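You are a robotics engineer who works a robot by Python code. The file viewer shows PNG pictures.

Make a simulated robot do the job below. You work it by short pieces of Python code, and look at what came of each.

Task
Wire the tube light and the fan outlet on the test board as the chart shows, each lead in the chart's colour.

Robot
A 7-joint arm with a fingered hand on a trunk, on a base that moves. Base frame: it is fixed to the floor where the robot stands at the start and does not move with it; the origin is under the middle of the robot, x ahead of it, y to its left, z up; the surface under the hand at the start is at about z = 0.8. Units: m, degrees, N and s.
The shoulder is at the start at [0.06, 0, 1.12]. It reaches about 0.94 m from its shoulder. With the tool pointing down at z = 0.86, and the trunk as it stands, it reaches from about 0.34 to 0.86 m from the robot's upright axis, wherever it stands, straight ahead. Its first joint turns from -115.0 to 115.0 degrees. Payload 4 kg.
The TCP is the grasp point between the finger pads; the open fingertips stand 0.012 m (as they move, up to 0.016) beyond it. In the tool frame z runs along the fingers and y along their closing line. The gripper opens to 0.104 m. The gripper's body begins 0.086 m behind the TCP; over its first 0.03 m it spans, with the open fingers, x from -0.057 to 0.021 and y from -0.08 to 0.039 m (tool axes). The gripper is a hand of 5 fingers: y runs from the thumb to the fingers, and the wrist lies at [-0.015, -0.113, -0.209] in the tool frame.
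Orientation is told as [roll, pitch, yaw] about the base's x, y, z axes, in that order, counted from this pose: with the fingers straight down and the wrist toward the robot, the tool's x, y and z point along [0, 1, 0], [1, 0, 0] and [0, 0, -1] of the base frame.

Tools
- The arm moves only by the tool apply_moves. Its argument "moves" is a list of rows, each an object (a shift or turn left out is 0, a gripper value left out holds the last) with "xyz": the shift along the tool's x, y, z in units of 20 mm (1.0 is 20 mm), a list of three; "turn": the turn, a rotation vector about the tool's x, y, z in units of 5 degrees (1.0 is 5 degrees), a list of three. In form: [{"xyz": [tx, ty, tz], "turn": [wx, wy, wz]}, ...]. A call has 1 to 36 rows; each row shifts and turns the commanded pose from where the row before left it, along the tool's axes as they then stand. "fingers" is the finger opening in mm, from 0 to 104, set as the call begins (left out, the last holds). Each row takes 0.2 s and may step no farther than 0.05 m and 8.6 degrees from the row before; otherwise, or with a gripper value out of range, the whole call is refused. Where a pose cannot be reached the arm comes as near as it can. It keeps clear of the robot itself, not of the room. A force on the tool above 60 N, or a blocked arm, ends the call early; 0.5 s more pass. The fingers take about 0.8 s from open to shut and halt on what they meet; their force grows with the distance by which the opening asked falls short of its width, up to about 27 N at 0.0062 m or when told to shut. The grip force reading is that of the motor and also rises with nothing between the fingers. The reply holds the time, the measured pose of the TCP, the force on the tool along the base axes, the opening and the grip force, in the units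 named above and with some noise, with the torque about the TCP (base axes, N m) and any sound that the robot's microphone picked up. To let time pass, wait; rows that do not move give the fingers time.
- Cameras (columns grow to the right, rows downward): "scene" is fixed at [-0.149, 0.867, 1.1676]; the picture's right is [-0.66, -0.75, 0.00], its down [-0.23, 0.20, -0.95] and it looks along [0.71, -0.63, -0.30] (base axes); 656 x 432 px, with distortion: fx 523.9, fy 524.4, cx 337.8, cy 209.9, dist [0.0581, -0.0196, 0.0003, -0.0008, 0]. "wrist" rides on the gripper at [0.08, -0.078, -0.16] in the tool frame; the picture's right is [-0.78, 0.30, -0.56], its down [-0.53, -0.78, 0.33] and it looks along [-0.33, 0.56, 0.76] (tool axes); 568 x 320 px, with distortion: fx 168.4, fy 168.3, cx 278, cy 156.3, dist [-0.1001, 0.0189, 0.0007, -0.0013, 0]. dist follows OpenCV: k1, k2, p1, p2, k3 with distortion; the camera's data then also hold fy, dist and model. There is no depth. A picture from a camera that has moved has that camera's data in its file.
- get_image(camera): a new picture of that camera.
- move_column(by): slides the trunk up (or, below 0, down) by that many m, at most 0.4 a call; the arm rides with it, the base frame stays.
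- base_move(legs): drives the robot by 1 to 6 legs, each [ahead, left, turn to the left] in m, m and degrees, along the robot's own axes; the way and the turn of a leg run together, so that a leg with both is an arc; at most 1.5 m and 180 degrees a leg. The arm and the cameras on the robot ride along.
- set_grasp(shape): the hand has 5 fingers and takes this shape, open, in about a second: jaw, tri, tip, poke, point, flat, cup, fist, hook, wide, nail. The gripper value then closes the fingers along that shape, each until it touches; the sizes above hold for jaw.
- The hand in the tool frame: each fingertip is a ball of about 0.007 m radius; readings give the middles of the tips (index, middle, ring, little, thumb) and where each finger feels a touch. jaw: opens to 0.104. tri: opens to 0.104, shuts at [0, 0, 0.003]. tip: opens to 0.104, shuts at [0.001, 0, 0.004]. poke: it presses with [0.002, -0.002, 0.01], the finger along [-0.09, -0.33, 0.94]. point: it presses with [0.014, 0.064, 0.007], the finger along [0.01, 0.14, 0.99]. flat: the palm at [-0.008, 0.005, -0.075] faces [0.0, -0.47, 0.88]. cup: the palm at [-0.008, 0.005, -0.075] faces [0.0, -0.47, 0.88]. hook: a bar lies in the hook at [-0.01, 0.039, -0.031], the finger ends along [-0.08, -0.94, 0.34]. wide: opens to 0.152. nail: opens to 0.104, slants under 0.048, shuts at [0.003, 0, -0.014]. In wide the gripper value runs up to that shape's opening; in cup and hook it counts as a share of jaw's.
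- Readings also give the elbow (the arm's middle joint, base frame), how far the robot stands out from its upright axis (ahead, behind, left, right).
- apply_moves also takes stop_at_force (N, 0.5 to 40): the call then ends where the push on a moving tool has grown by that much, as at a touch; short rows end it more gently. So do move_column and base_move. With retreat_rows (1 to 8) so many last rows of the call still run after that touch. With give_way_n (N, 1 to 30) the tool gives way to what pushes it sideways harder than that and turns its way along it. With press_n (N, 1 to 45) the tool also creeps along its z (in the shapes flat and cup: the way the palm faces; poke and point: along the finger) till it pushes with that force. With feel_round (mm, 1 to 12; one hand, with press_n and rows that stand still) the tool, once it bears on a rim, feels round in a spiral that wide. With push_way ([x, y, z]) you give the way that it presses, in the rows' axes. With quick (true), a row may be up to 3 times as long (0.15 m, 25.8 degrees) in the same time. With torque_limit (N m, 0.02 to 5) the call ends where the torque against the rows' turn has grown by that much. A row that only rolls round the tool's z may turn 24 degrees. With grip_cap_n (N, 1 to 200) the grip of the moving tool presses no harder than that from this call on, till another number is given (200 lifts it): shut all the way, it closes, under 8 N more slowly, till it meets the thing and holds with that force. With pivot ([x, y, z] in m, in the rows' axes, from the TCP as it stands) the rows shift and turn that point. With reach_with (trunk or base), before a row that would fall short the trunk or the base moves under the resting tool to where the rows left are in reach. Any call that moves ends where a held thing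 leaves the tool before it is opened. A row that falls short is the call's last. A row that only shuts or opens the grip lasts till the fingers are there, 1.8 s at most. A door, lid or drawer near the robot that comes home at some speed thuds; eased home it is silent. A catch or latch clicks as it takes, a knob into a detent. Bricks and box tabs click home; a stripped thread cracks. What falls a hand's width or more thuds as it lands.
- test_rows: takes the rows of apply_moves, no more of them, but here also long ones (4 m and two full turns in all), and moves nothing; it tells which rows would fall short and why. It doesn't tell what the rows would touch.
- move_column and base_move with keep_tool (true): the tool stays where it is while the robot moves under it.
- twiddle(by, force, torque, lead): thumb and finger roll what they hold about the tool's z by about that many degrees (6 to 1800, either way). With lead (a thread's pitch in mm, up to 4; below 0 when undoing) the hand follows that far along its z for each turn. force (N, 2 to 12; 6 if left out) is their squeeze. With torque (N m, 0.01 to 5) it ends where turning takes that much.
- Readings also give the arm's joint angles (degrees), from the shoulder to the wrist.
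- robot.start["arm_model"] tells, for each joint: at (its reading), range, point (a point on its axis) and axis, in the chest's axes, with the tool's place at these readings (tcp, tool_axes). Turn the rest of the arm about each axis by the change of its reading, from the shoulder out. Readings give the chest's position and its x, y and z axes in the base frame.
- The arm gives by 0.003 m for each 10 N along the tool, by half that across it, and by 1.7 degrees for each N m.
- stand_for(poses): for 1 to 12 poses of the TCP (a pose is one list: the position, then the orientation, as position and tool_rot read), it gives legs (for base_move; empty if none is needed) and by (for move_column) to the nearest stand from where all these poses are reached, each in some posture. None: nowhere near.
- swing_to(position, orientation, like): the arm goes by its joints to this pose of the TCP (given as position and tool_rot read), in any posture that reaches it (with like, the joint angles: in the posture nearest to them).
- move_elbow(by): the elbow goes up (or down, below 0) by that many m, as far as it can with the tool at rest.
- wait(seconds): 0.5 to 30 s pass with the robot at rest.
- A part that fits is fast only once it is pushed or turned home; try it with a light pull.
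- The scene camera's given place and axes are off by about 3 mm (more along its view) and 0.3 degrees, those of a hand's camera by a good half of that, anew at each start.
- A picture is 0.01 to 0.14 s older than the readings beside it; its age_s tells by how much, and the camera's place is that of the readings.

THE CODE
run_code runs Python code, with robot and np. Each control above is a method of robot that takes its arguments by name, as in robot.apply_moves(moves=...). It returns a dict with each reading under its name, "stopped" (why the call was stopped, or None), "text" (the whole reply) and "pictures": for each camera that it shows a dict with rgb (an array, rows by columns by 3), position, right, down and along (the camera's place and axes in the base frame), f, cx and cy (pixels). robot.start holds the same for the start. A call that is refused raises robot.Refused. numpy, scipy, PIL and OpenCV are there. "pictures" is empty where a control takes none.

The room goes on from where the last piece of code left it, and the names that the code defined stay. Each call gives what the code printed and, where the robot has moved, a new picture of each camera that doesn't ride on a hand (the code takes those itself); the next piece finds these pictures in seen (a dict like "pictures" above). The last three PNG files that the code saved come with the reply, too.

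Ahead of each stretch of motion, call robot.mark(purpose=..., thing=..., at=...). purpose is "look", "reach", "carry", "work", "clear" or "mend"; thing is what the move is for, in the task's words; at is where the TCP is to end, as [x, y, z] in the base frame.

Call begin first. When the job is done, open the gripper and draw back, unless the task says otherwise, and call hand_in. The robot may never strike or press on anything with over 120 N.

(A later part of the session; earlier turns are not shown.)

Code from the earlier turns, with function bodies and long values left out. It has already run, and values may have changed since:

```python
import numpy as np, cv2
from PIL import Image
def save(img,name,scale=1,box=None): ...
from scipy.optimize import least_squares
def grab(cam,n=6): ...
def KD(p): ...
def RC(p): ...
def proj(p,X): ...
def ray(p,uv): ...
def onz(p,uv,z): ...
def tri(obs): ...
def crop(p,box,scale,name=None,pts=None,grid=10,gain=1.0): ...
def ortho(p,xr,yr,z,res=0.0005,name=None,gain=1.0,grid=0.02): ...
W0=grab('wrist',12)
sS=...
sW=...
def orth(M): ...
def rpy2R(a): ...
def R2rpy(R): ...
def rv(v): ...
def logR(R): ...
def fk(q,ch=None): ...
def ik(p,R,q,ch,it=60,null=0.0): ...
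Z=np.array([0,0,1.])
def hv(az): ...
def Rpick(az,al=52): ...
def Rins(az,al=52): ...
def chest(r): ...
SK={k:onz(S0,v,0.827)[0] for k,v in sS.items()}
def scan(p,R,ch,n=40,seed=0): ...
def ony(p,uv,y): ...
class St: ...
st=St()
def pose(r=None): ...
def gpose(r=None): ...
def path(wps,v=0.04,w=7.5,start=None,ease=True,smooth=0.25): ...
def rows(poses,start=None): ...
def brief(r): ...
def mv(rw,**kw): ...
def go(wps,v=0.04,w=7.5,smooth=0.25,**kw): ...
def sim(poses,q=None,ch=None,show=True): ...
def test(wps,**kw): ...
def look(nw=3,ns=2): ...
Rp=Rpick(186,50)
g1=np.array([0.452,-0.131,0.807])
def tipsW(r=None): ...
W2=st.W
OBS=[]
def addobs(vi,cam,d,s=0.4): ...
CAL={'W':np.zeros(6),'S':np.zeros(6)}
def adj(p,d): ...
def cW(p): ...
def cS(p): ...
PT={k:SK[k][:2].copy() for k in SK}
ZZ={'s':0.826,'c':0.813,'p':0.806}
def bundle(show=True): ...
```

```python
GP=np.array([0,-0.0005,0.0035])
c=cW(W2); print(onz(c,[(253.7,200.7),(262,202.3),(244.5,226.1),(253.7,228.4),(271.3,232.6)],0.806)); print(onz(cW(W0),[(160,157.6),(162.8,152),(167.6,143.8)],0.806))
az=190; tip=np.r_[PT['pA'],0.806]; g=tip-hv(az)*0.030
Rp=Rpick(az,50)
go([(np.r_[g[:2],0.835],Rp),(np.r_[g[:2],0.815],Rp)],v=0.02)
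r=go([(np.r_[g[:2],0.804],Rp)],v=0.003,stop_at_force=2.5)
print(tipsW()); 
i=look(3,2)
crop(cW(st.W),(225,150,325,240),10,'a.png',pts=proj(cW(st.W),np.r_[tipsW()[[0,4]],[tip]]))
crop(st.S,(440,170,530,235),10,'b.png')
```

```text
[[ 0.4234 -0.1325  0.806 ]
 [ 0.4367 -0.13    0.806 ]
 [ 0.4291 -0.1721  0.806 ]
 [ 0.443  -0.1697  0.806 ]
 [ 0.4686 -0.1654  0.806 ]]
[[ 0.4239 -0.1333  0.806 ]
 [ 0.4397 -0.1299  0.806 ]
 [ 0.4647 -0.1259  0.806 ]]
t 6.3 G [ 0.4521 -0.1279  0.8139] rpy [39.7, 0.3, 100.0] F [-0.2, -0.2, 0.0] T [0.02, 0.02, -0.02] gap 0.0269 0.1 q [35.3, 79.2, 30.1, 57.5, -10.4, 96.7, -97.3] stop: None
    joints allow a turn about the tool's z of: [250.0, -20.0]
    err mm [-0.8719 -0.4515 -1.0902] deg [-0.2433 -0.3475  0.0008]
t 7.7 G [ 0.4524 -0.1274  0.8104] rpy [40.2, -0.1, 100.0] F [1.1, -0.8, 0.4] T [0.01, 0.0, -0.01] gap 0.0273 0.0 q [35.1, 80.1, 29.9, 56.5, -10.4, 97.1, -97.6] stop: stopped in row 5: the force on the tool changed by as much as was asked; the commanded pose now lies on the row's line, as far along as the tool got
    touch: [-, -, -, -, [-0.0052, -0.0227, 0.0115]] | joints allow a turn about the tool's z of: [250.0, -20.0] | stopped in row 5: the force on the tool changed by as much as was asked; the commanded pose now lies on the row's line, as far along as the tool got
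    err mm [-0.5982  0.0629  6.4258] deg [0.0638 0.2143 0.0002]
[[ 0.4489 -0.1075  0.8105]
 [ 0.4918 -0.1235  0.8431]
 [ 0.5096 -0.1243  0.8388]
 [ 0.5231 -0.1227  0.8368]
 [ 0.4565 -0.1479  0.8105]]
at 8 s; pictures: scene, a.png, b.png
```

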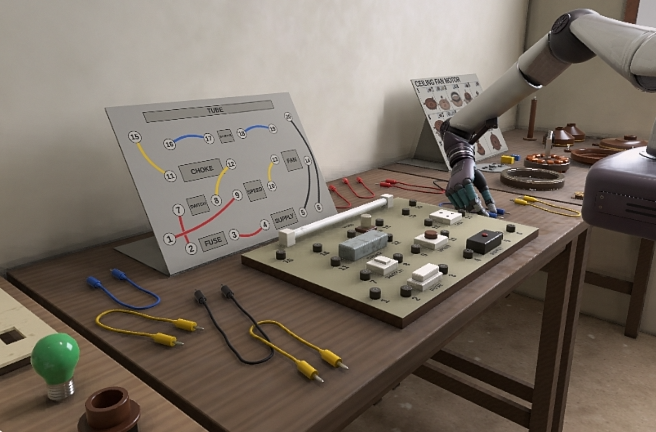

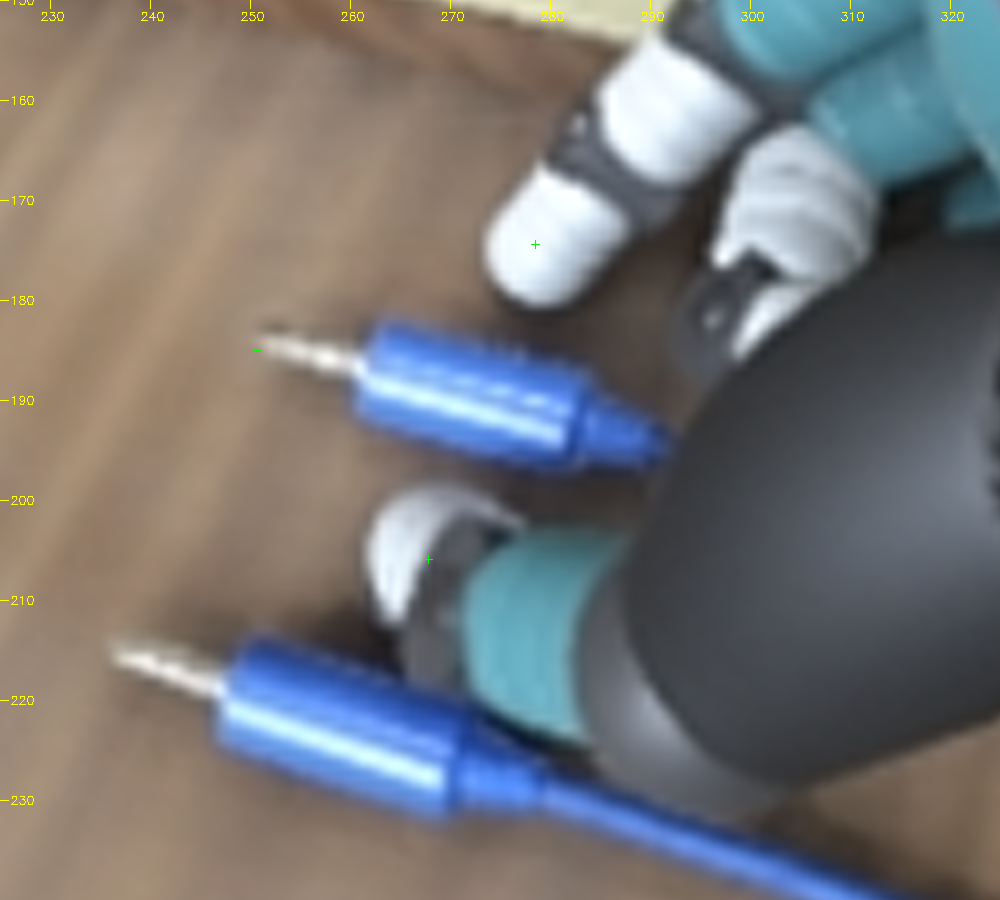

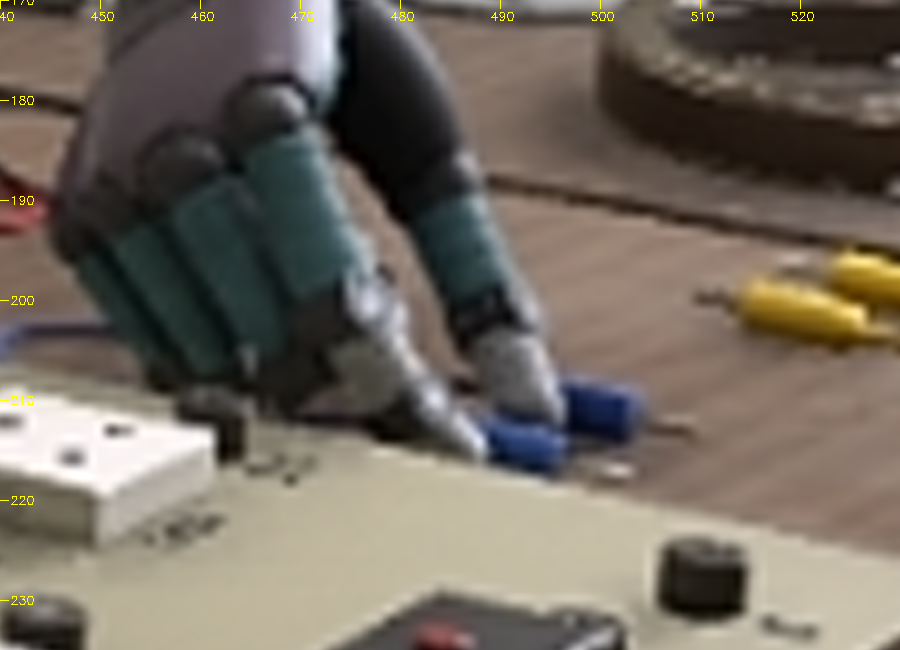

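```python
def Rpick2(az,al=50,roll=4):
    R=Rpick(az,al); return rv(hv(az)*np.radians(roll))@R
Rp=Rpick2(az); print(Rp[:,1])
g0,_=gpose()
go([(np.r_[g[:2],0.8085],Rp)],v=0.003)
r=mv([{'xyz':[0,0,0]}]*3,fingers=0)
print(r['fingertips'],tipsW()[[0,4]])
i=look(3,2)
crop(cW(st.W),(225,150,325,240),10,'a.png',pts=proj(cW(st.W),np.r_[tipsW()[[0,4]],[tip]]))
```

```text
[-0.1732  0.9824 -0.0698]
t 8.4 G [ 0.4537 -0.1271  0.8087] rpy [40.0, 3.7, 99.9] F [-0.5, 0.7, 6.7] T [0.15, 0.03, 0.01] gap 0.0277 0.0 q [34.3, 78.3, 29.1, 58.9, -11.3, 94.1, -95.4] stop: None
    touch: [[-0.0041, 0.0196, 0.0113], -, -, -, -] | joints allow a turn about the tool's z of: [250.0, -30.0]
    err mm [0.7398 0.2942 0.1567] deg [ 0.2955  0.0518 -0.1   ]
t 10.7 G [ 0.4541 -0.1273  0.8089] rpy [40.0, 3.9, 99.9] F [-0.5, 2.0, 7.6] T [0.03, 0.04, -0.03] gap 0.0055 26.9 q [34.2, 78.3, 29.1, 58.8, -11.3, 94.1, -95.3] stop: None
    mean force: [-0.37, 1.98, 7.45] | touch: [[-0.0004, 0.0066, 0.0048], -, -, -, [-0.0004, -0.0039, 0.004]] | joints allow a turn about the tool's z of: [250.0, -30.0]
[[0.0024, 0.0085, 0.0044], [-0.0084, -0.0029, -0.0558], [-0.0247, -0.0062, -0.0633], [-0.0371, -0.0072, -0.0691], [0.0014, -0.0071, 0.0025]] [[ 0.4502 -0.1188  0.8091]
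 [ 0.4548 -0.1337  0.811 ]]
at 11 s; pictures: scene, a.png
```

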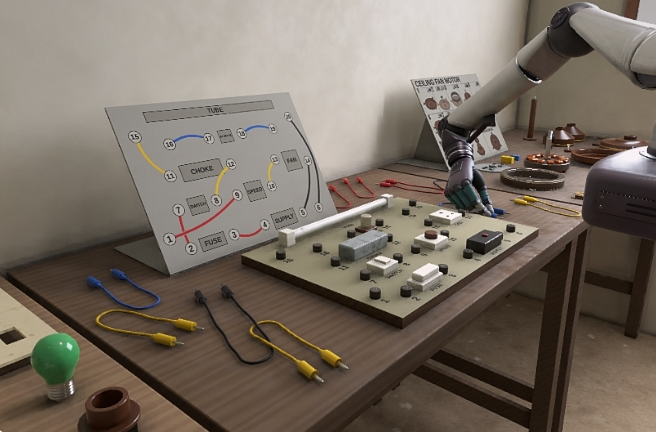

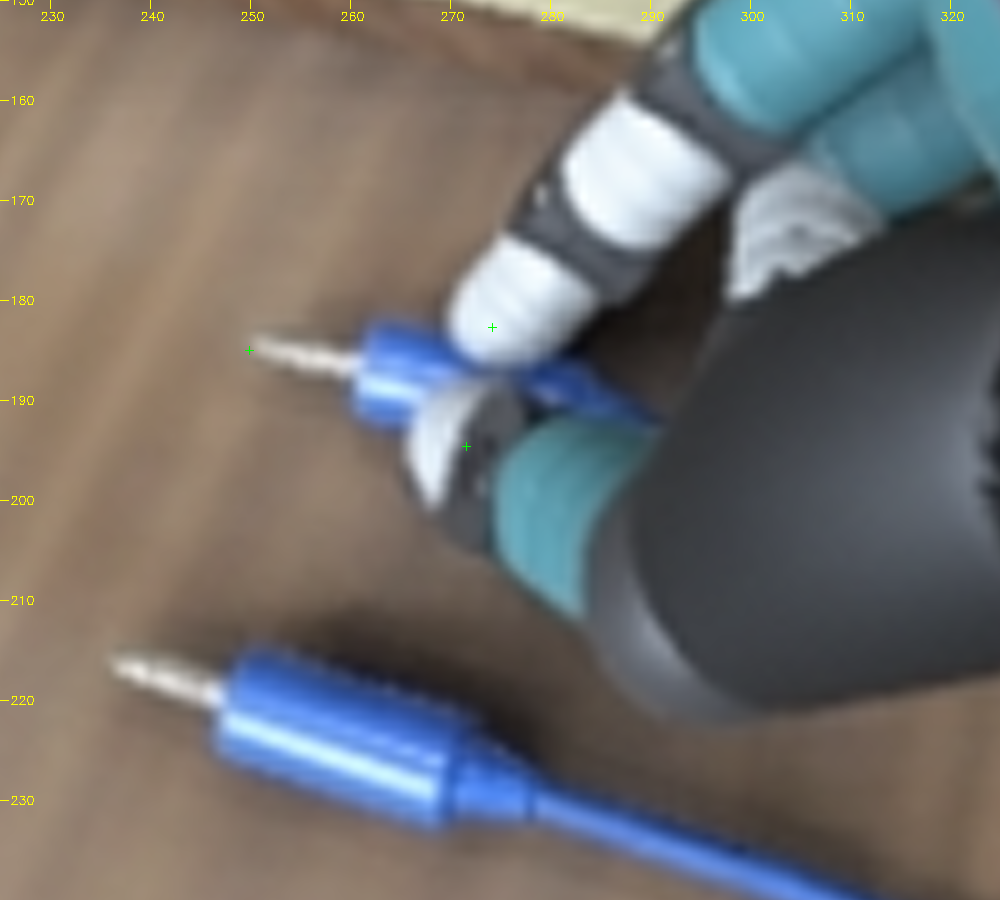

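```python
robot.mark(purpose='carry',thing='blue lead, first plug to socket 19',at=[0.557,0.035,0.845])
g0,Rg=gpose()
ax=np.cross(Z,hv(az))  # turning about this lowers the pin
go([(g0+[0,0,0.02],Rg),(g0+[0.015,0.01,0.06],rv(ax*np.radians(30))@Rg)],v=0.02)
print(st.r['fingertips'])
i=look(3,2)
crop(cW(st.W),(225,150,325,240),10,'a.png')
crop(st.S,(420,140,540,235),9,'b.png')
```

```text
t 11.9 G [ 0.4594 -0.1255  0.835 ] rpy [32.9, 3.9, 99.9] F [0.1, -0.6, 0.7] T [0.03, 0.0, -0.04] gap 0.0001 13.0 q [37.4, 71.5, 31.2, 66.4, -10.6, 88.4, -98.0] stop: stopped in row 4: the held thing left the tool; the commanded pose is now the measured one
    joints allow a turn about the tool's z of: [270.0, -40.0] | stopped in row 4: the held thing left the tool; the commanded pose is now the measured one
    err mm [ -9.6535  -8.2573 -33.8569] deg [-4.115  22.5442  0.4661]
[[0.0011, 0.0065, 0.0049], [-0.0094, -0.0043, -0.0477], [-0.0251, -0.0068, -0.0559], [-0.0363, -0.0074, -0.0613], [0.0006, -0.0058, 0.003]]
at 12 s; pictures: scene, a.png, b.png
```

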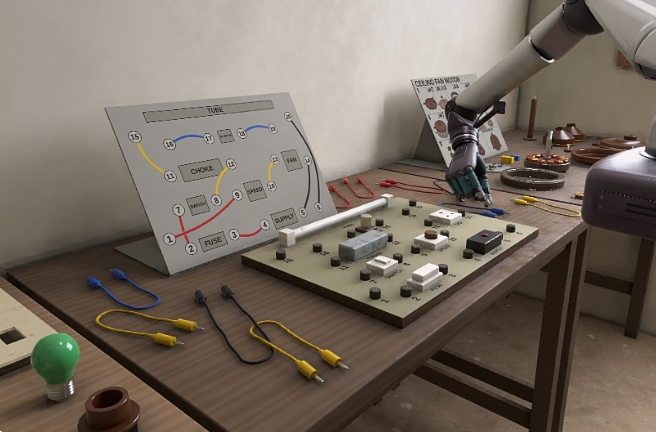

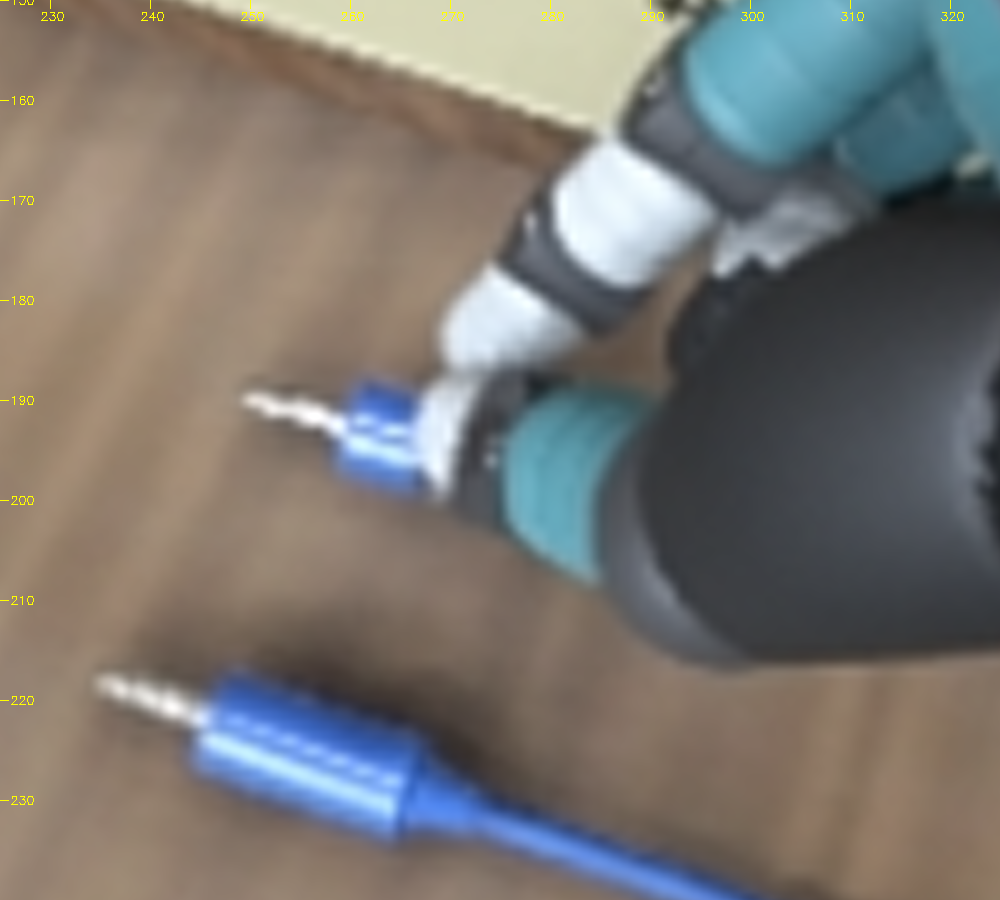

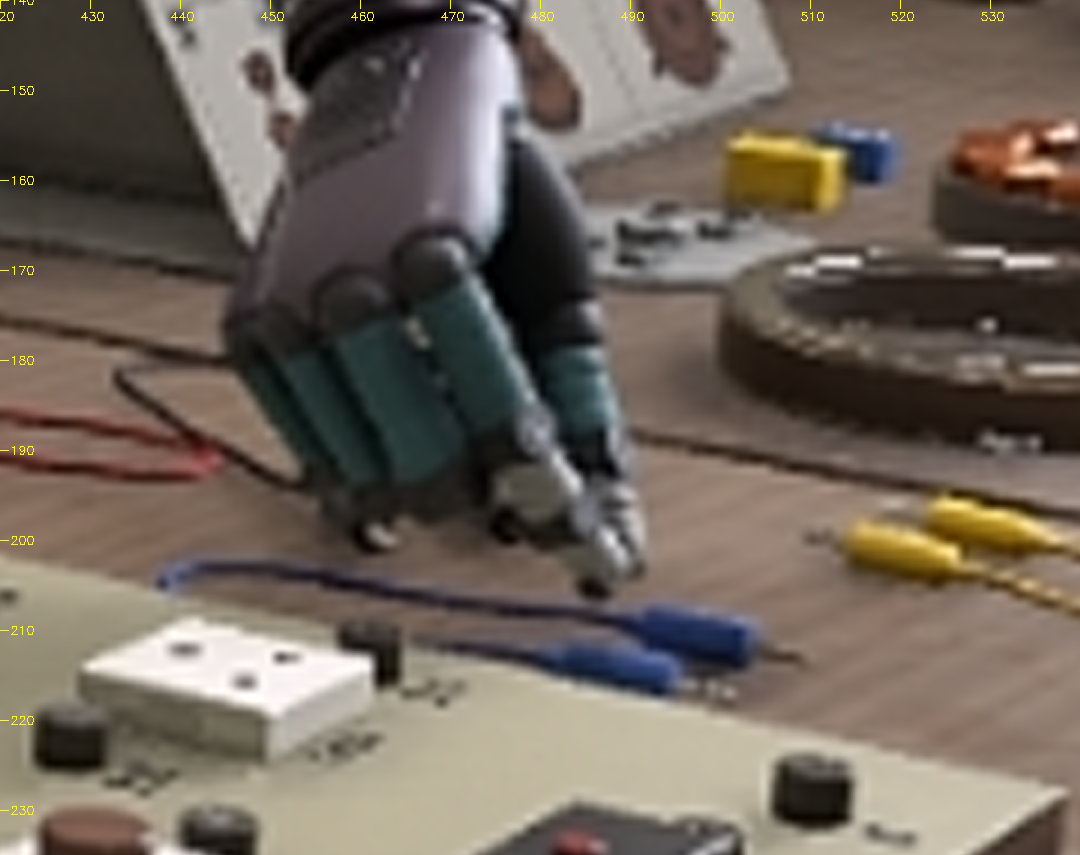

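```python
P=onz(cW(st.W),[(249.2,189.7),(258.8,192.6)],0.806); print(P)
tip=P[0]; g=tip-hv(az)*0.031
robot.mark(purpose='mend',thing='blue lead, first plug',at=[float(g[0]),float(g[1]),0.81])
Rp=Rpick2(az,50,2)
go([(np.r_[g[:2],0.825],Rp),(np.r_[g[:2],0.8105],Rp)],v=0.012,fingers=22)
def down_t(): return [float(x) for x in pose()[1].T@(-Z)]
r=mv([{'xyz':[0,0,0]}]*3,press_n=3,push_way=down_t()); print(r['fingertips'])
r=mv([{'xyz':[0,0,0]}]*3,fingers=0,grip_cap_n=7,press_n=3,push_way=down_t())
print(r['fingertips'],tipsW()[[0,4]])
i=look(3,0)
crop(cW(st.W),(235,160,315,225),12,'a.png',pts=proj(cW(st.W),np.r_[tipsW()[[0,4]],[tip]]))
```

```text
[[ 0.4248 -0.1314  0.806 ]
 [ 0.4381 -0.129   0.806 ]]
t 13.2 G [ 0.4535 -0.1267  0.8115] rpy [40.4, 2.0, 100.2] F [0.8, -0.5, 0.5] T [0.02, -0.03, 0.0] gap 0.0207 0.1 q [34.3, 79.0, 29.1, 57.9, -10.5, 95.6, -96.4] stop: None
    joints allow a turn about the tool's z of: [250.0, -30.0]
    err mm [-1.8424 -0.6457  0.9537] deg [-0.0701  0.3936  0.186 ]
t 14.0 G [ 0.4525 -0.1255  0.8093] rpy [40.2, 1.9, 100.0] F [0.3, 0.7, 3.6] T [0.08, 0.03, -0.04] gap 0.0211 0.1 q [34.3, 79.1, 29.1, 57.8, -10.6, 95.5, -96.5] stop: None
    mean force: [0.07, 0.27, 0.91] | touch: [[-0.0059, 0.0171, 0.0112], -, -, -, -] | joints allow a turn about the tool's z of: [250.0, -30.0]
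[[0.0002, 0.0174, 0.0047], [-0.0093, -0.0039, -0.0471], [-0.0244, -0.007, -0.0547], [-0.0363, -0.0074, -0.0613], [0.0002, -0.019, 0.0027]]
t 16.1 G [ 0.4525 -0.1258  0.8091] rpy [40.3, 2.0, 100.1] F [1.0, 0.2, 3.6] T [0.01, -0.04, 0.02] gap 0.0048 7.2 q [34.3, 79.1, 29.1, 57.8, -10.6, 95.5, -96.5] stop: None
    mean force: [-0.01, 0.16, 2.24] | touch: [[0.0004, 0.0066, 0.0057], -, -, -, [-0.0013, -0.0047, 0.0044]] | joints allow a turn about the tool's z of: [250.0, -30.0]
[[0.0007, 0.0093, 0.0038], [-0.0087, -0.0028, -0.0562], [-0.0249, -0.0054, -0.0633], [-0.0357, -0.0057, -0.0688], [0.0003, -0.0109, 0.0033]] [[ 0.45   -0.1163  0.809 ]
 [ 0.4542 -0.136   0.8099]]
at 16 s; pictures: scene, a.png
```

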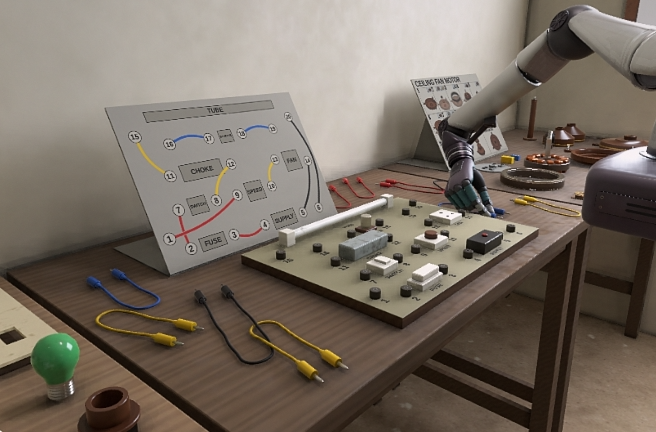

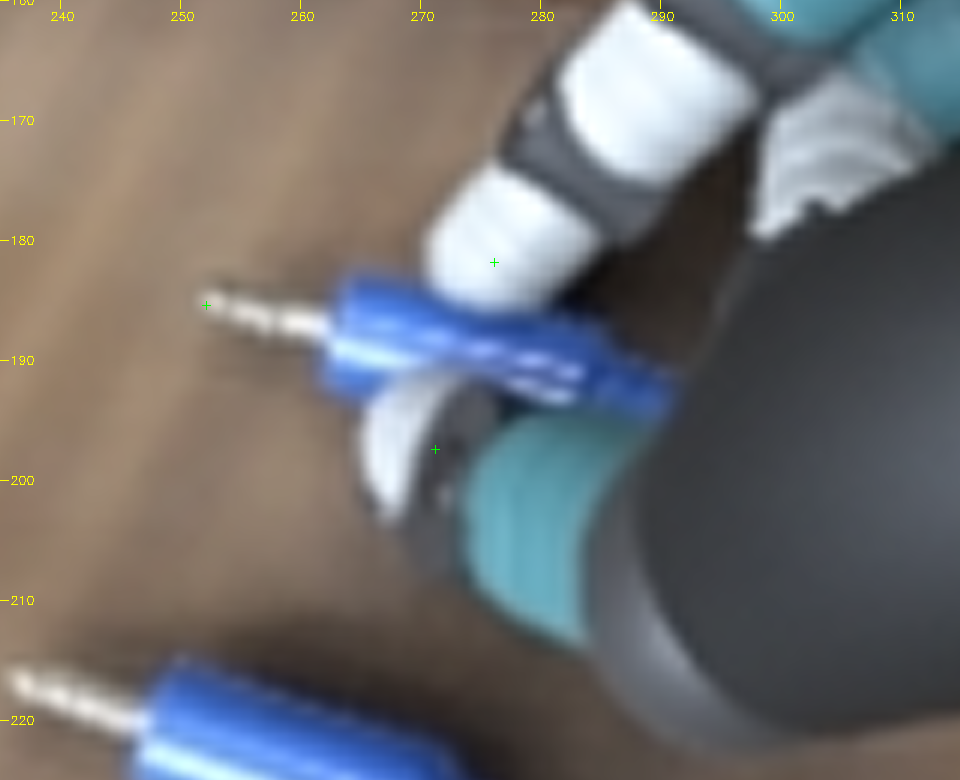

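```python
robot.mark(purpose='carry',thing='blue lead, first plug to socket 19',at=[0.557,0.035,0.845])
g0,Rg=gpose()
go([(g0+[0,0,0.03],Rg)],v=0.008)
print(st.r['fingertips'])
i=look(3,2)
crop(cW(st.W),(235,160,315,225),12,'a.png',pts=proj(cW(st.W),np.r_[tipsW()[[0,4]]]))
crop(st.S,(420,140,540,235),9,'b.png')
```

```text
t 17.6 G [ 0.453  -0.1248  0.8384] rpy [40.3, 2.0, 100.1] F [0.2, 0.3, -1.1] T [0.01, -0.01, 0.0] gap 0.0066 2.4 q [35.0, 75.5, 29.7, 60.0, -9.7, 96.8, -95.7] stop: None
    touch: [[0.0002, 0.0053, 0.0056], -, -, -, [-0.0011, -0.0052, 0.0044]] | joints allow a turn about the tool's z of: [250.0, -30.0]
    err mm [ 0.5  1.  -0.7] deg [-0. -0. -0.]
[[0.0007, 0.0093, 0.0038], [-0.0076, -0.0041, -0.0538], [-0.0251, -0.0055, -0.0618], [-0.0358, -0.0065, -0.0665], [0.0003, -0.0109, 0.0033]]
at 18 s; pictures: scene, a.png, b.png
```

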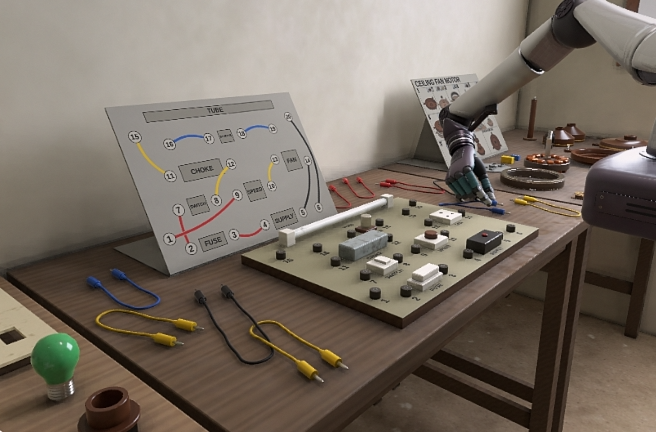

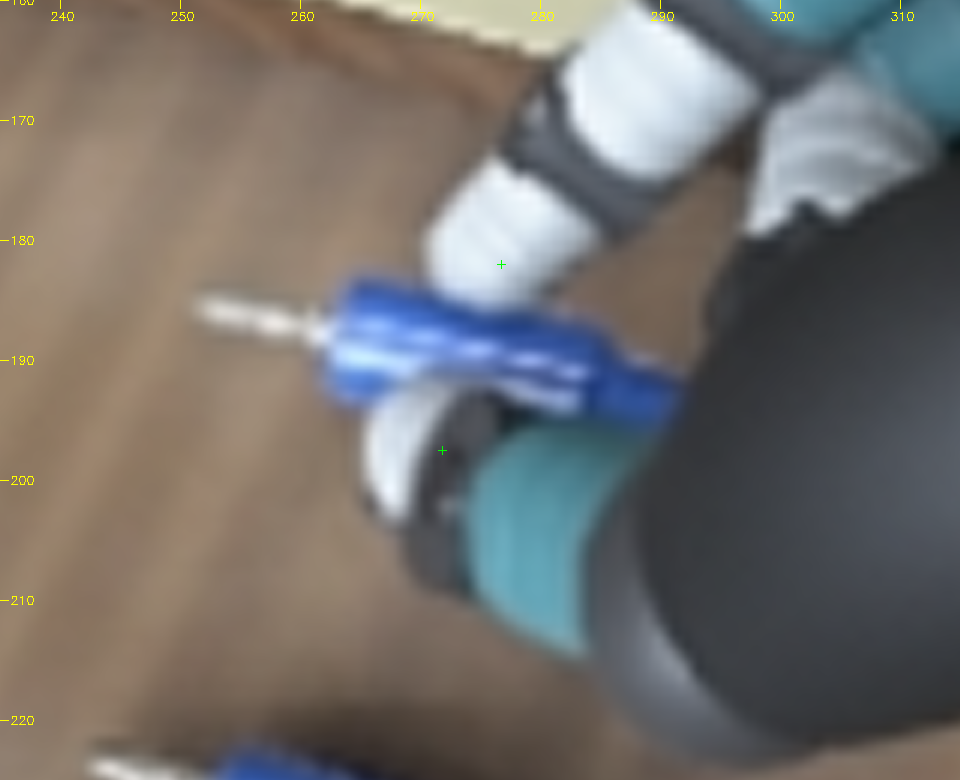

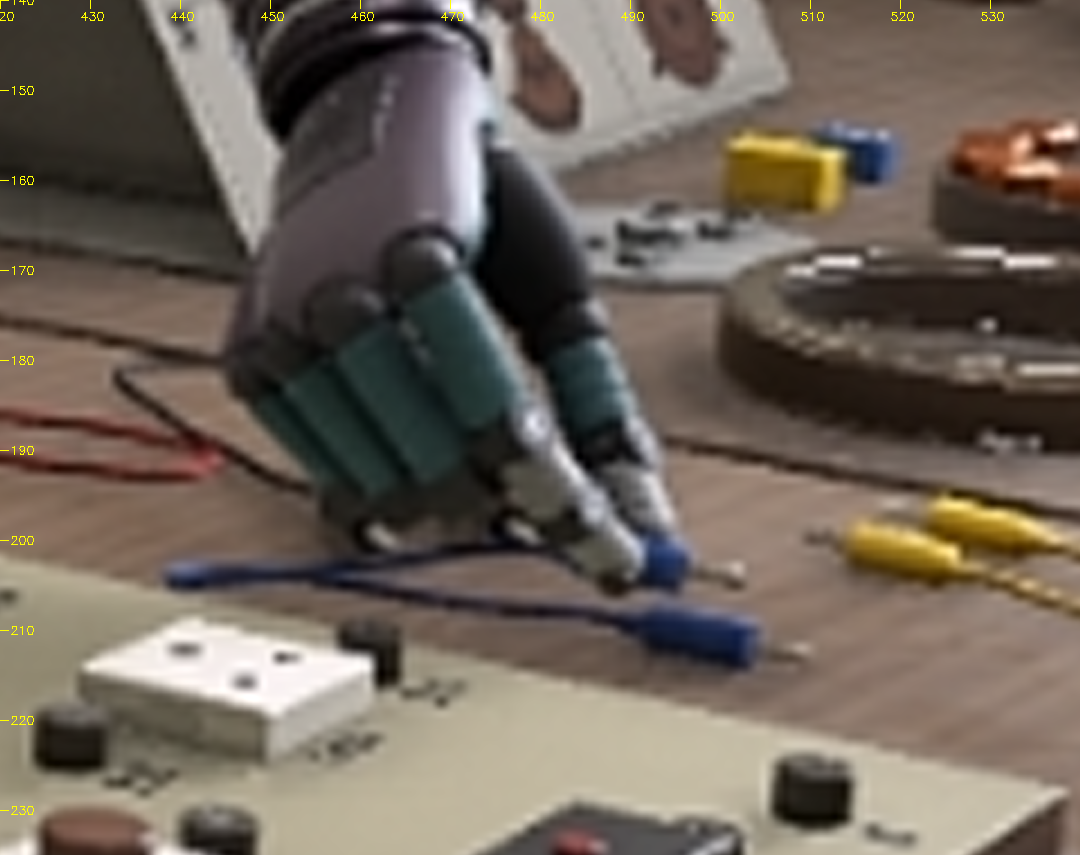

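```python
rc=st.views[-2]['r']; pc,Rc=pose(rc)
TIP=Rc.T@(np.r_[tip[:2],0.8062]-pc); AX=Rc.T@hv(az); print('tip in tool',TIP,'axis',AX)
def Rup(h,AX):
    """tool orientation with plug axis AX (tool frame) straight down and the hand leaning toward azimuth h"""
    a=AX/np.linalg.norm(AX); y=np.array([0,1.,0]); y=y-a*(a@y); y/=np.linalg.norm(y)
    A=np.array([a,y,np.cross(a,y)]).T; yb=np.cross(hv(h),Z); B=np.array([-Z,yb,np.cross(-Z,yb)]).T
    return B@A.T
def g_for_tip(X,R,TIP): return np.array(X)-R@TIP+R@GP
Ri=Rup(186,AX); gi=g_for_tip(SK[19]+[0,0,0.012],Ri,TIP); print(gi)
g0,Rg=gpose(); Rm=rv(logR(Ri@Rg.T)*0.45)@Rg
wps=[(np.array([0.485,-0.09,0.885]),Rm),(gi+[0,-0.01,0.015],Ri),(gi,Ri)]
test(wps,v=0.025,w=7)
```

```text
tip in tool [ 0.0196 -0.0011  0.024 ] axis [0.7627 0.0017 0.6467]
[0.5541 0.0354 0.8684]
sim n 15 end [  66.   79.   63.  114.  -27.    4. -129.    0.] min [  36.   57.   31.   63.  -27.    4. -130.    0.] max [ 67.  79.  64. 114.  -7.  94. -97.   0.]
every row is in reach
fingertips at the last pose, as now bent (base frame): [[0.553, 0.044, 0.867], [0.516, 0.026, 0.911], [0.521, 0.025, 0.929], [0.525, 0.024, 0.941], [0.555, 0.023, 0.868]]
at 18 s; pictures: scene
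```

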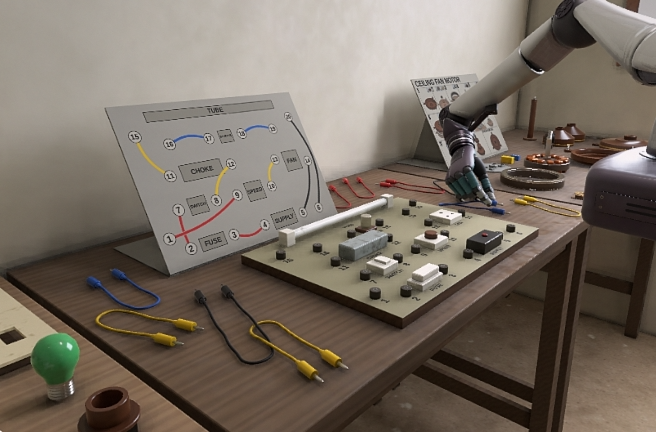

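```python
go(wps,v=0.025,w=7)
print(st.r['fingertips'],st.r['elbow'])
i=look(4,4)
def tipw(TIP=None,r=None):
    p,R=pose(r); return p+R@TIP
def around(p,X,hw,hh,scale,name=None,pts=None,gain=1.0,grid=10):
    u,v=np.round(proj(p,X)[0]); return crop(p,(u-hw,v-hh,u+hw,v+hh),scale,name,pts=None if pts is None else proj(p,pts),gain=gain,grid=grid)
a=around(cW(st.W),tipw(TIP),32,28,12,pts=[tipw(TIP),SK[19]]); b=around(cS(st.S),tipw(TIP),24,21,16,pts=[tipw(TIP),SK[19]])
Image.fromarray(np.hstack([a,b])).save('a.png')
crop(st.S,(340,120,560,250),6,'b.png')
crop(st.W,(0,0,568,320),2.4,'c.png',grid=50)
```

```text
t 21.2 G [0.554  0.0345 0.8694] rpy [-50.1, 0.1, 96.0] F [0.0, 0.5, -0.5] T [0.02, -0.01, -0.03] gap 0.0051 2.8 q [65.4, 77.7, 62.2, 114.6, -12.7, 3.9, -142.5] stop: None
    touch: [[0.0002, 0.0059, 0.0044], -, -, -, [-0.0008, -0.0054, 0.0049]] | joints allow a turn about the tool's z of: [40.0, -300.0]
    err mm [-0.0518 -0.8715  0.9631] deg [ 0.0414 -0.3943  0.0007]
[[0.0007, 0.0093, 0.0038], [-0.0076, -0.0041, -0.0538], [-0.0256, -0.0058, -0.061], [-0.0358, -0.0065, -0.0665], [0.0003, -0.0109, 0.0033]] [0.2024, -0.3136, 1.1974]
at 21 s; pictures: scene, a.png, b.png, c.png
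```

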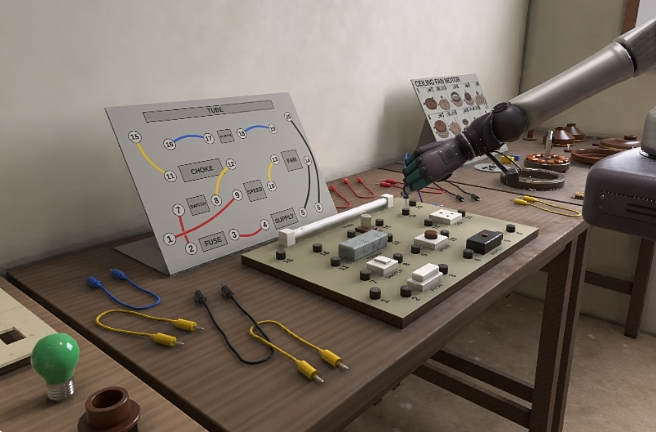

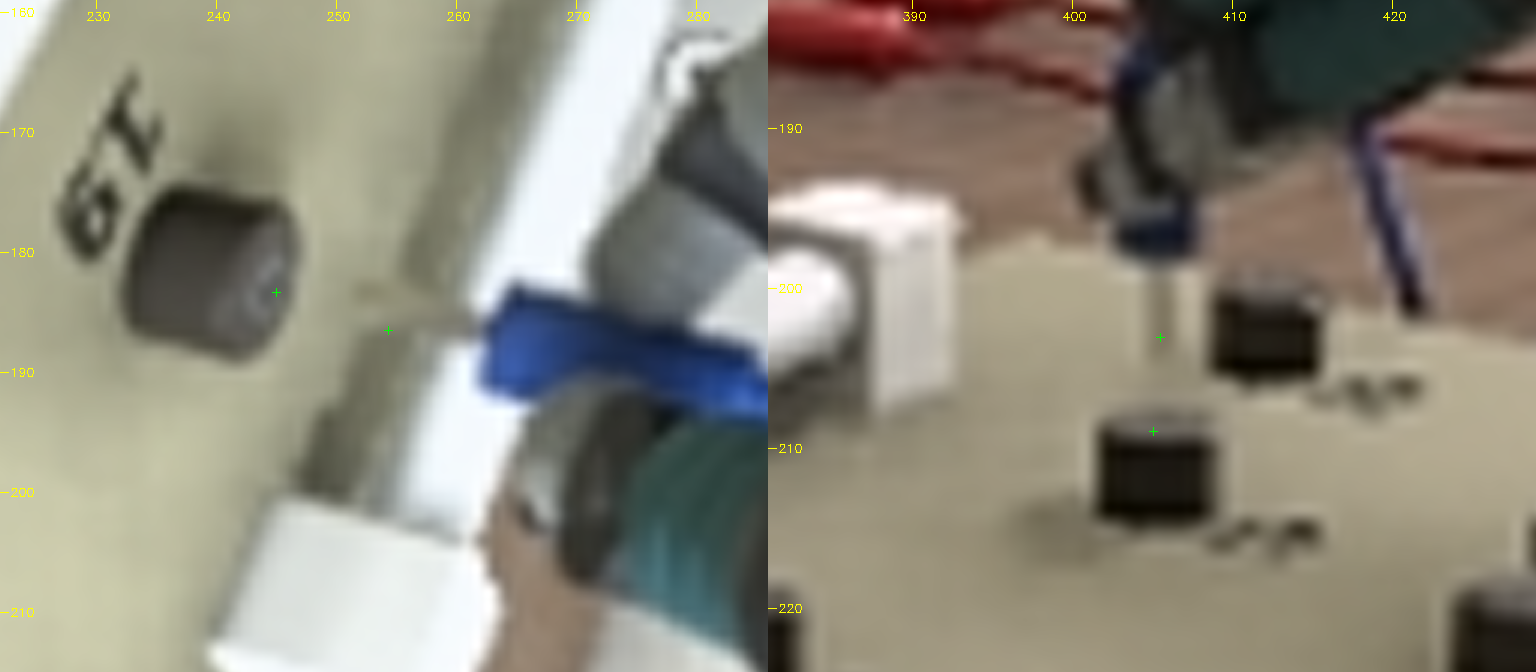

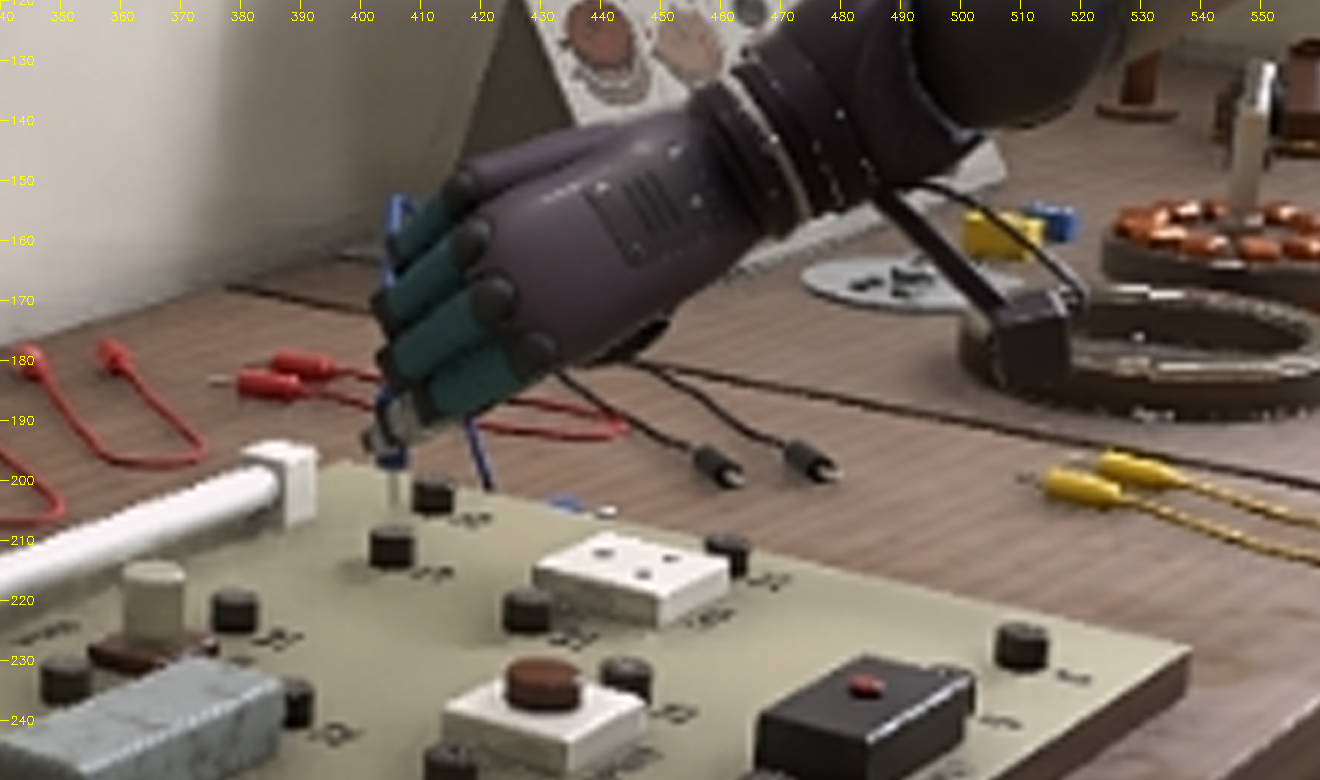

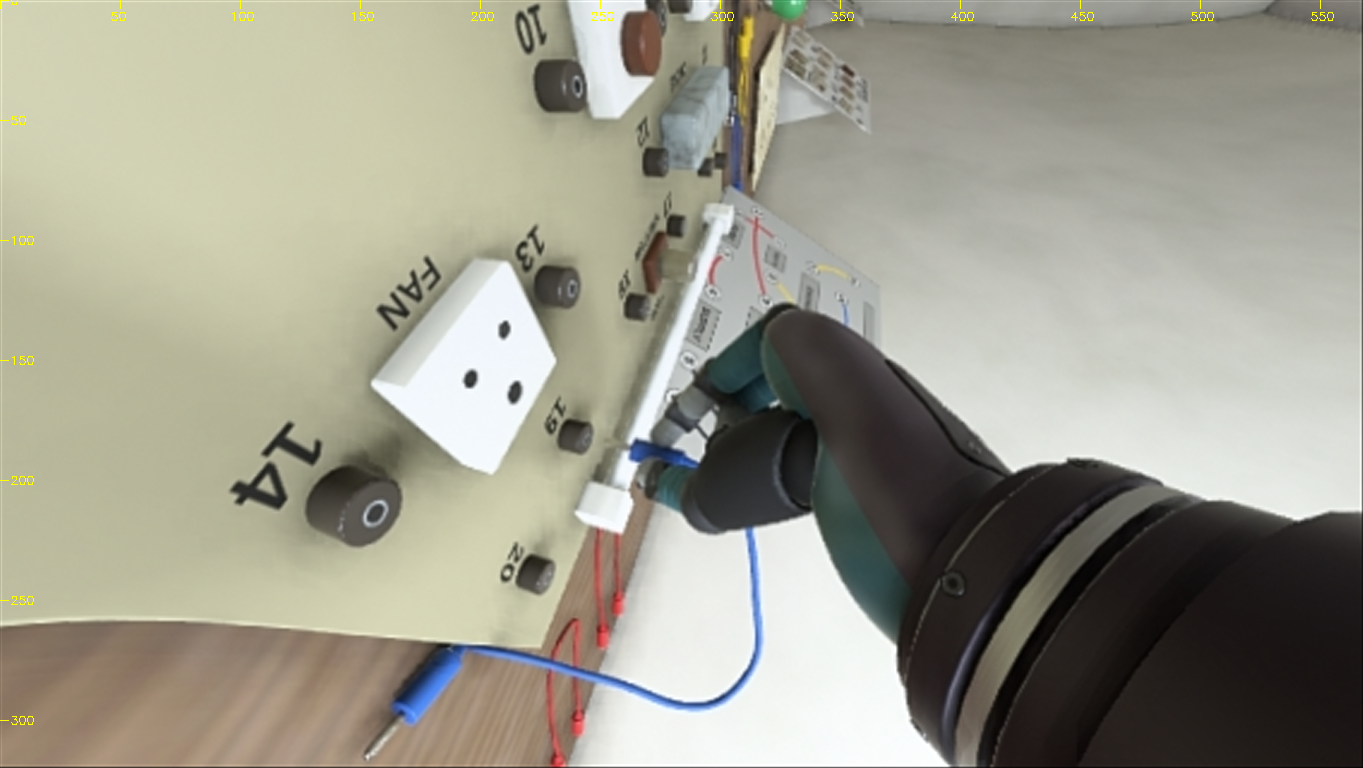

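```python
for v in st.views:
    p,R=pose(v['r']); W=v['W']; print(R.T@(W['position']-p)*1000, (RC(W)@R).ravel())
ps=[robot.get_image(camera='wrist')['pictures']['wrist'] for _ in range(4)]
for q in ps: print(q['position'],q['along'],q['age_s'])
W=grab('wrist',8); print(robot.get_image(camera='wrist')['text'])
a=crop(W,(228,168,292,204),22,'a.png',gain=1.3,grid=5)
```

```text
[  78.5  -77.8 -161.7] [-0.7752  0.2972 -0.5574 -0.5359 -0.7765  0.3313 -0.3343  0.5555  0.7613]
[  79.3804  -78.5922 -159.9101] [-0.7748  0.295  -0.5592 -0.535  -0.7772  0.3313 -0.3369  0.5559  0.7599]
[  77.9902  -78.1217 -160.3796] [-0.776   0.2955 -0.5572 -0.5349 -0.7764  0.3332 -0.3342  0.5566  0.7606]
[  79.8016  -77.7425 -161.7694] [-0.7764  0.2953 -0.5568 -0.5344 -0.7767  0.3333 -0.3341  0.5563  0.7609]
[  79.8614  -77.3912 -160.2745] [-0.7779  0.2916 -0.5566 -0.5308 -0.779   0.3337 -0.3363  0.555   0.7608]
[  79.1817  -78.1751 -160.0478] [-0.7754  0.2961 -0.5578 -0.5357 -0.7761  0.3326 -0.3344  0.5567  0.7604]
[  79.9483  -78.3371 -159.6526] [-0.7749  0.2956 -0.5587 -0.5358 -0.7761  0.3325 -0.3353  0.557   0.7598]
[  81.0473  -77.8061 -160.3258] [-0.7789  0.2977 -0.552  -0.5339 -0.7766  0.3344 -0.3291  0.5551  0.7639]
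[ 0.3854 -0.0609  0.9124] [ 0.7348  0.635  -0.2385] 0.038
[ 0.3854 -0.0609  0.9124] [ 0.7348  0.635  -0.2385] 0.038
[ 0.3854 -0.0609  0.9124] [ 0.7348  0.635  -0.2385] 0.038
[ 0.3854 -0.0609  0.9124] [ 0.7348  0.635  -0.2385] 0.038
taken
at 21 s; pictures: a.png
```

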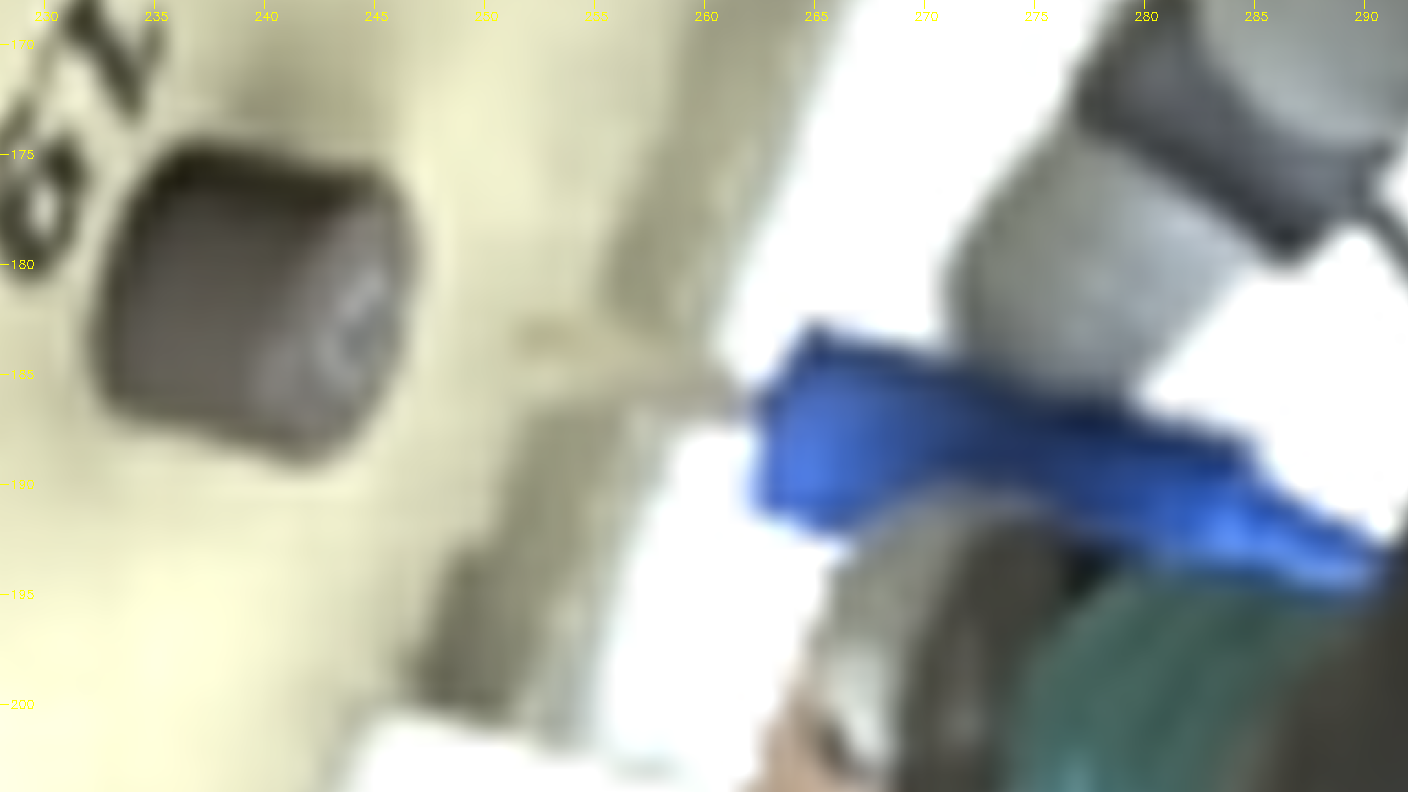

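```python
MM=orth(np.mean([RC(v['W'])@pose(v['r'])[1] for v in st.views],0)); mm=np.mean([pose(v['r'])[1].T@(v['W']['position']-pose(v['r'])[0]) for v in st.views],0)
def tool_of(W):
    R=RC(W).T@MM; return W['position']-R@mm,R
w=cW(st.W); s=cS(st.S)
Xt,e=tri([(w,(251.6,183.2)),(s,(405.5,204.8))]); print('tip',Xt,e)
Xf,e=tri([(w,(264.3,187.1)),(s,(405.2,197.3))]); print('front',Xf,e)
Xs,e=tri([(w,(243.8,182.6)),(s,(405.15,208.7))]); print('sock',Xs,e,SK[19])
print('diff',(Xt-Xs)*1000, 'axis',(Xt-Xf)/np.linalg.norm(Xt-Xf),np.linalg.norm(Xt-Xf))
p,R=tool_of(st.W); print(p,pose()[0],R2rpy(R),'tip tool',R.T@(Xt-p),'front',R.T@(Xf-p),TIP)
print(proj(w,[Xf+[0,0,0.025],Xf+[0,0,0.035],Xf-[0,0,0.016]]))
a=crop(st.S,(395,180,417,218),24,'a.png',grid=5,gain=1.4)
```

```text
tip [0.555  0.0362 0.8376] [array([0.46, 0.23]), array([0.08, 0.28])]
front [0.5567 0.0363 0.8539] [array([0.5 , 0.26]), array([0.06, 0.31])]
sock [0.5564 0.035  0.8278] [array([0.79, 0.4 ]), array([0.15, 0.48])] [0.5571 0.035  0.8281]
diff [-1.3682  1.2356  9.7856] axis [-0.1011 -0.0044 -0.9949] 0.016430406403219716
[0.5502 0.0346 0.8691] [0.5513 0.0347 0.8716] [-49.7737   0.236   95.9754] tip tool [0.0209 0.0012 0.0241] front [0.0073 0.0011 0.0148] [ 0.0196 -0.0011  0.024 ]
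[[284.9086 192.4361]
 [293.2799 194.5219]
 [252.5645 184.2164]]
at 21 s; pictures: a.png
```

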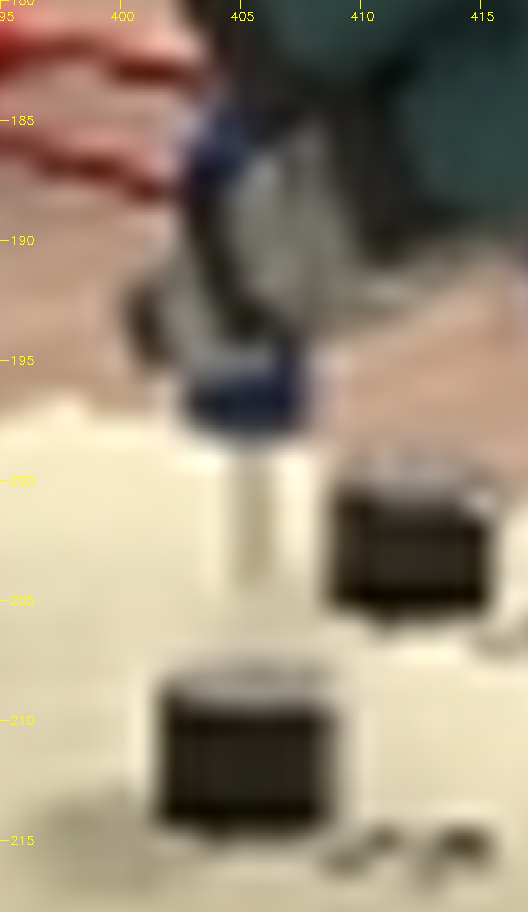

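```python
def shift(dw,n=1,**kw):
    R=pose()[1]; d=R.T@np.array(dw,float)/0.02/n
    return [{'xyz':[float(x) for x in d]} for _ in range(n)]
robot.mark(purpose='work',thing='blue lead, plug into socket 19',at=[0.552,0.034,0.845])
z0=tool_of(st.W)[0][2]
r=mv(shift([0.0012,-0.0011,-0.005],1)+shift([0,0,-0.021],7),stop_at_force=4)
i=look(4,4)
print('down mm',(z0-tool_of(st.W)[0][2])*1000)
def duo(X,name='a.png',pts=None,gain=1.3):
    a=around(cW(st.W),X,32,24,12,pts=pts,gain=gain); b=around(cS(st.S),X,16,18,16,pts=pts,gain=gain,grid=5)
    Image.fromarray(np.hstack([a,b])).save(name)
duo(SK[19]+[0,0,0.012])
```

```text
t 23.1 G [0.5562 0.0325 0.854 ] rpy [-49.8, 0.1, 96.1] F [-0.9, 0.1, -0.8] T [-0.01, 0.01, -0.01] gap 0.0044 5.3 q [65.2, 80.1, 61.2, 113.3, -14.2, 3.9, -143.2] stop: stopped in row 7: the force on the tool changed by as much as was asked; the commanded pose now lies on the row's line, as far along as the tool got
    touch: [[0.0008, 0.0054, 0.0067], -, -, -, [-0.0008, -0.0041, 0.0053]] | joints allow a turn about the tool's z of: [40.0, -300.0] | stopped in row 7: the force on the tool changed by as much as was asked; the commanded pose now lies on the row's line, as far along as the tool got
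down mm 14.697824449184438
at 23 s; pictures: scene, a.png
```

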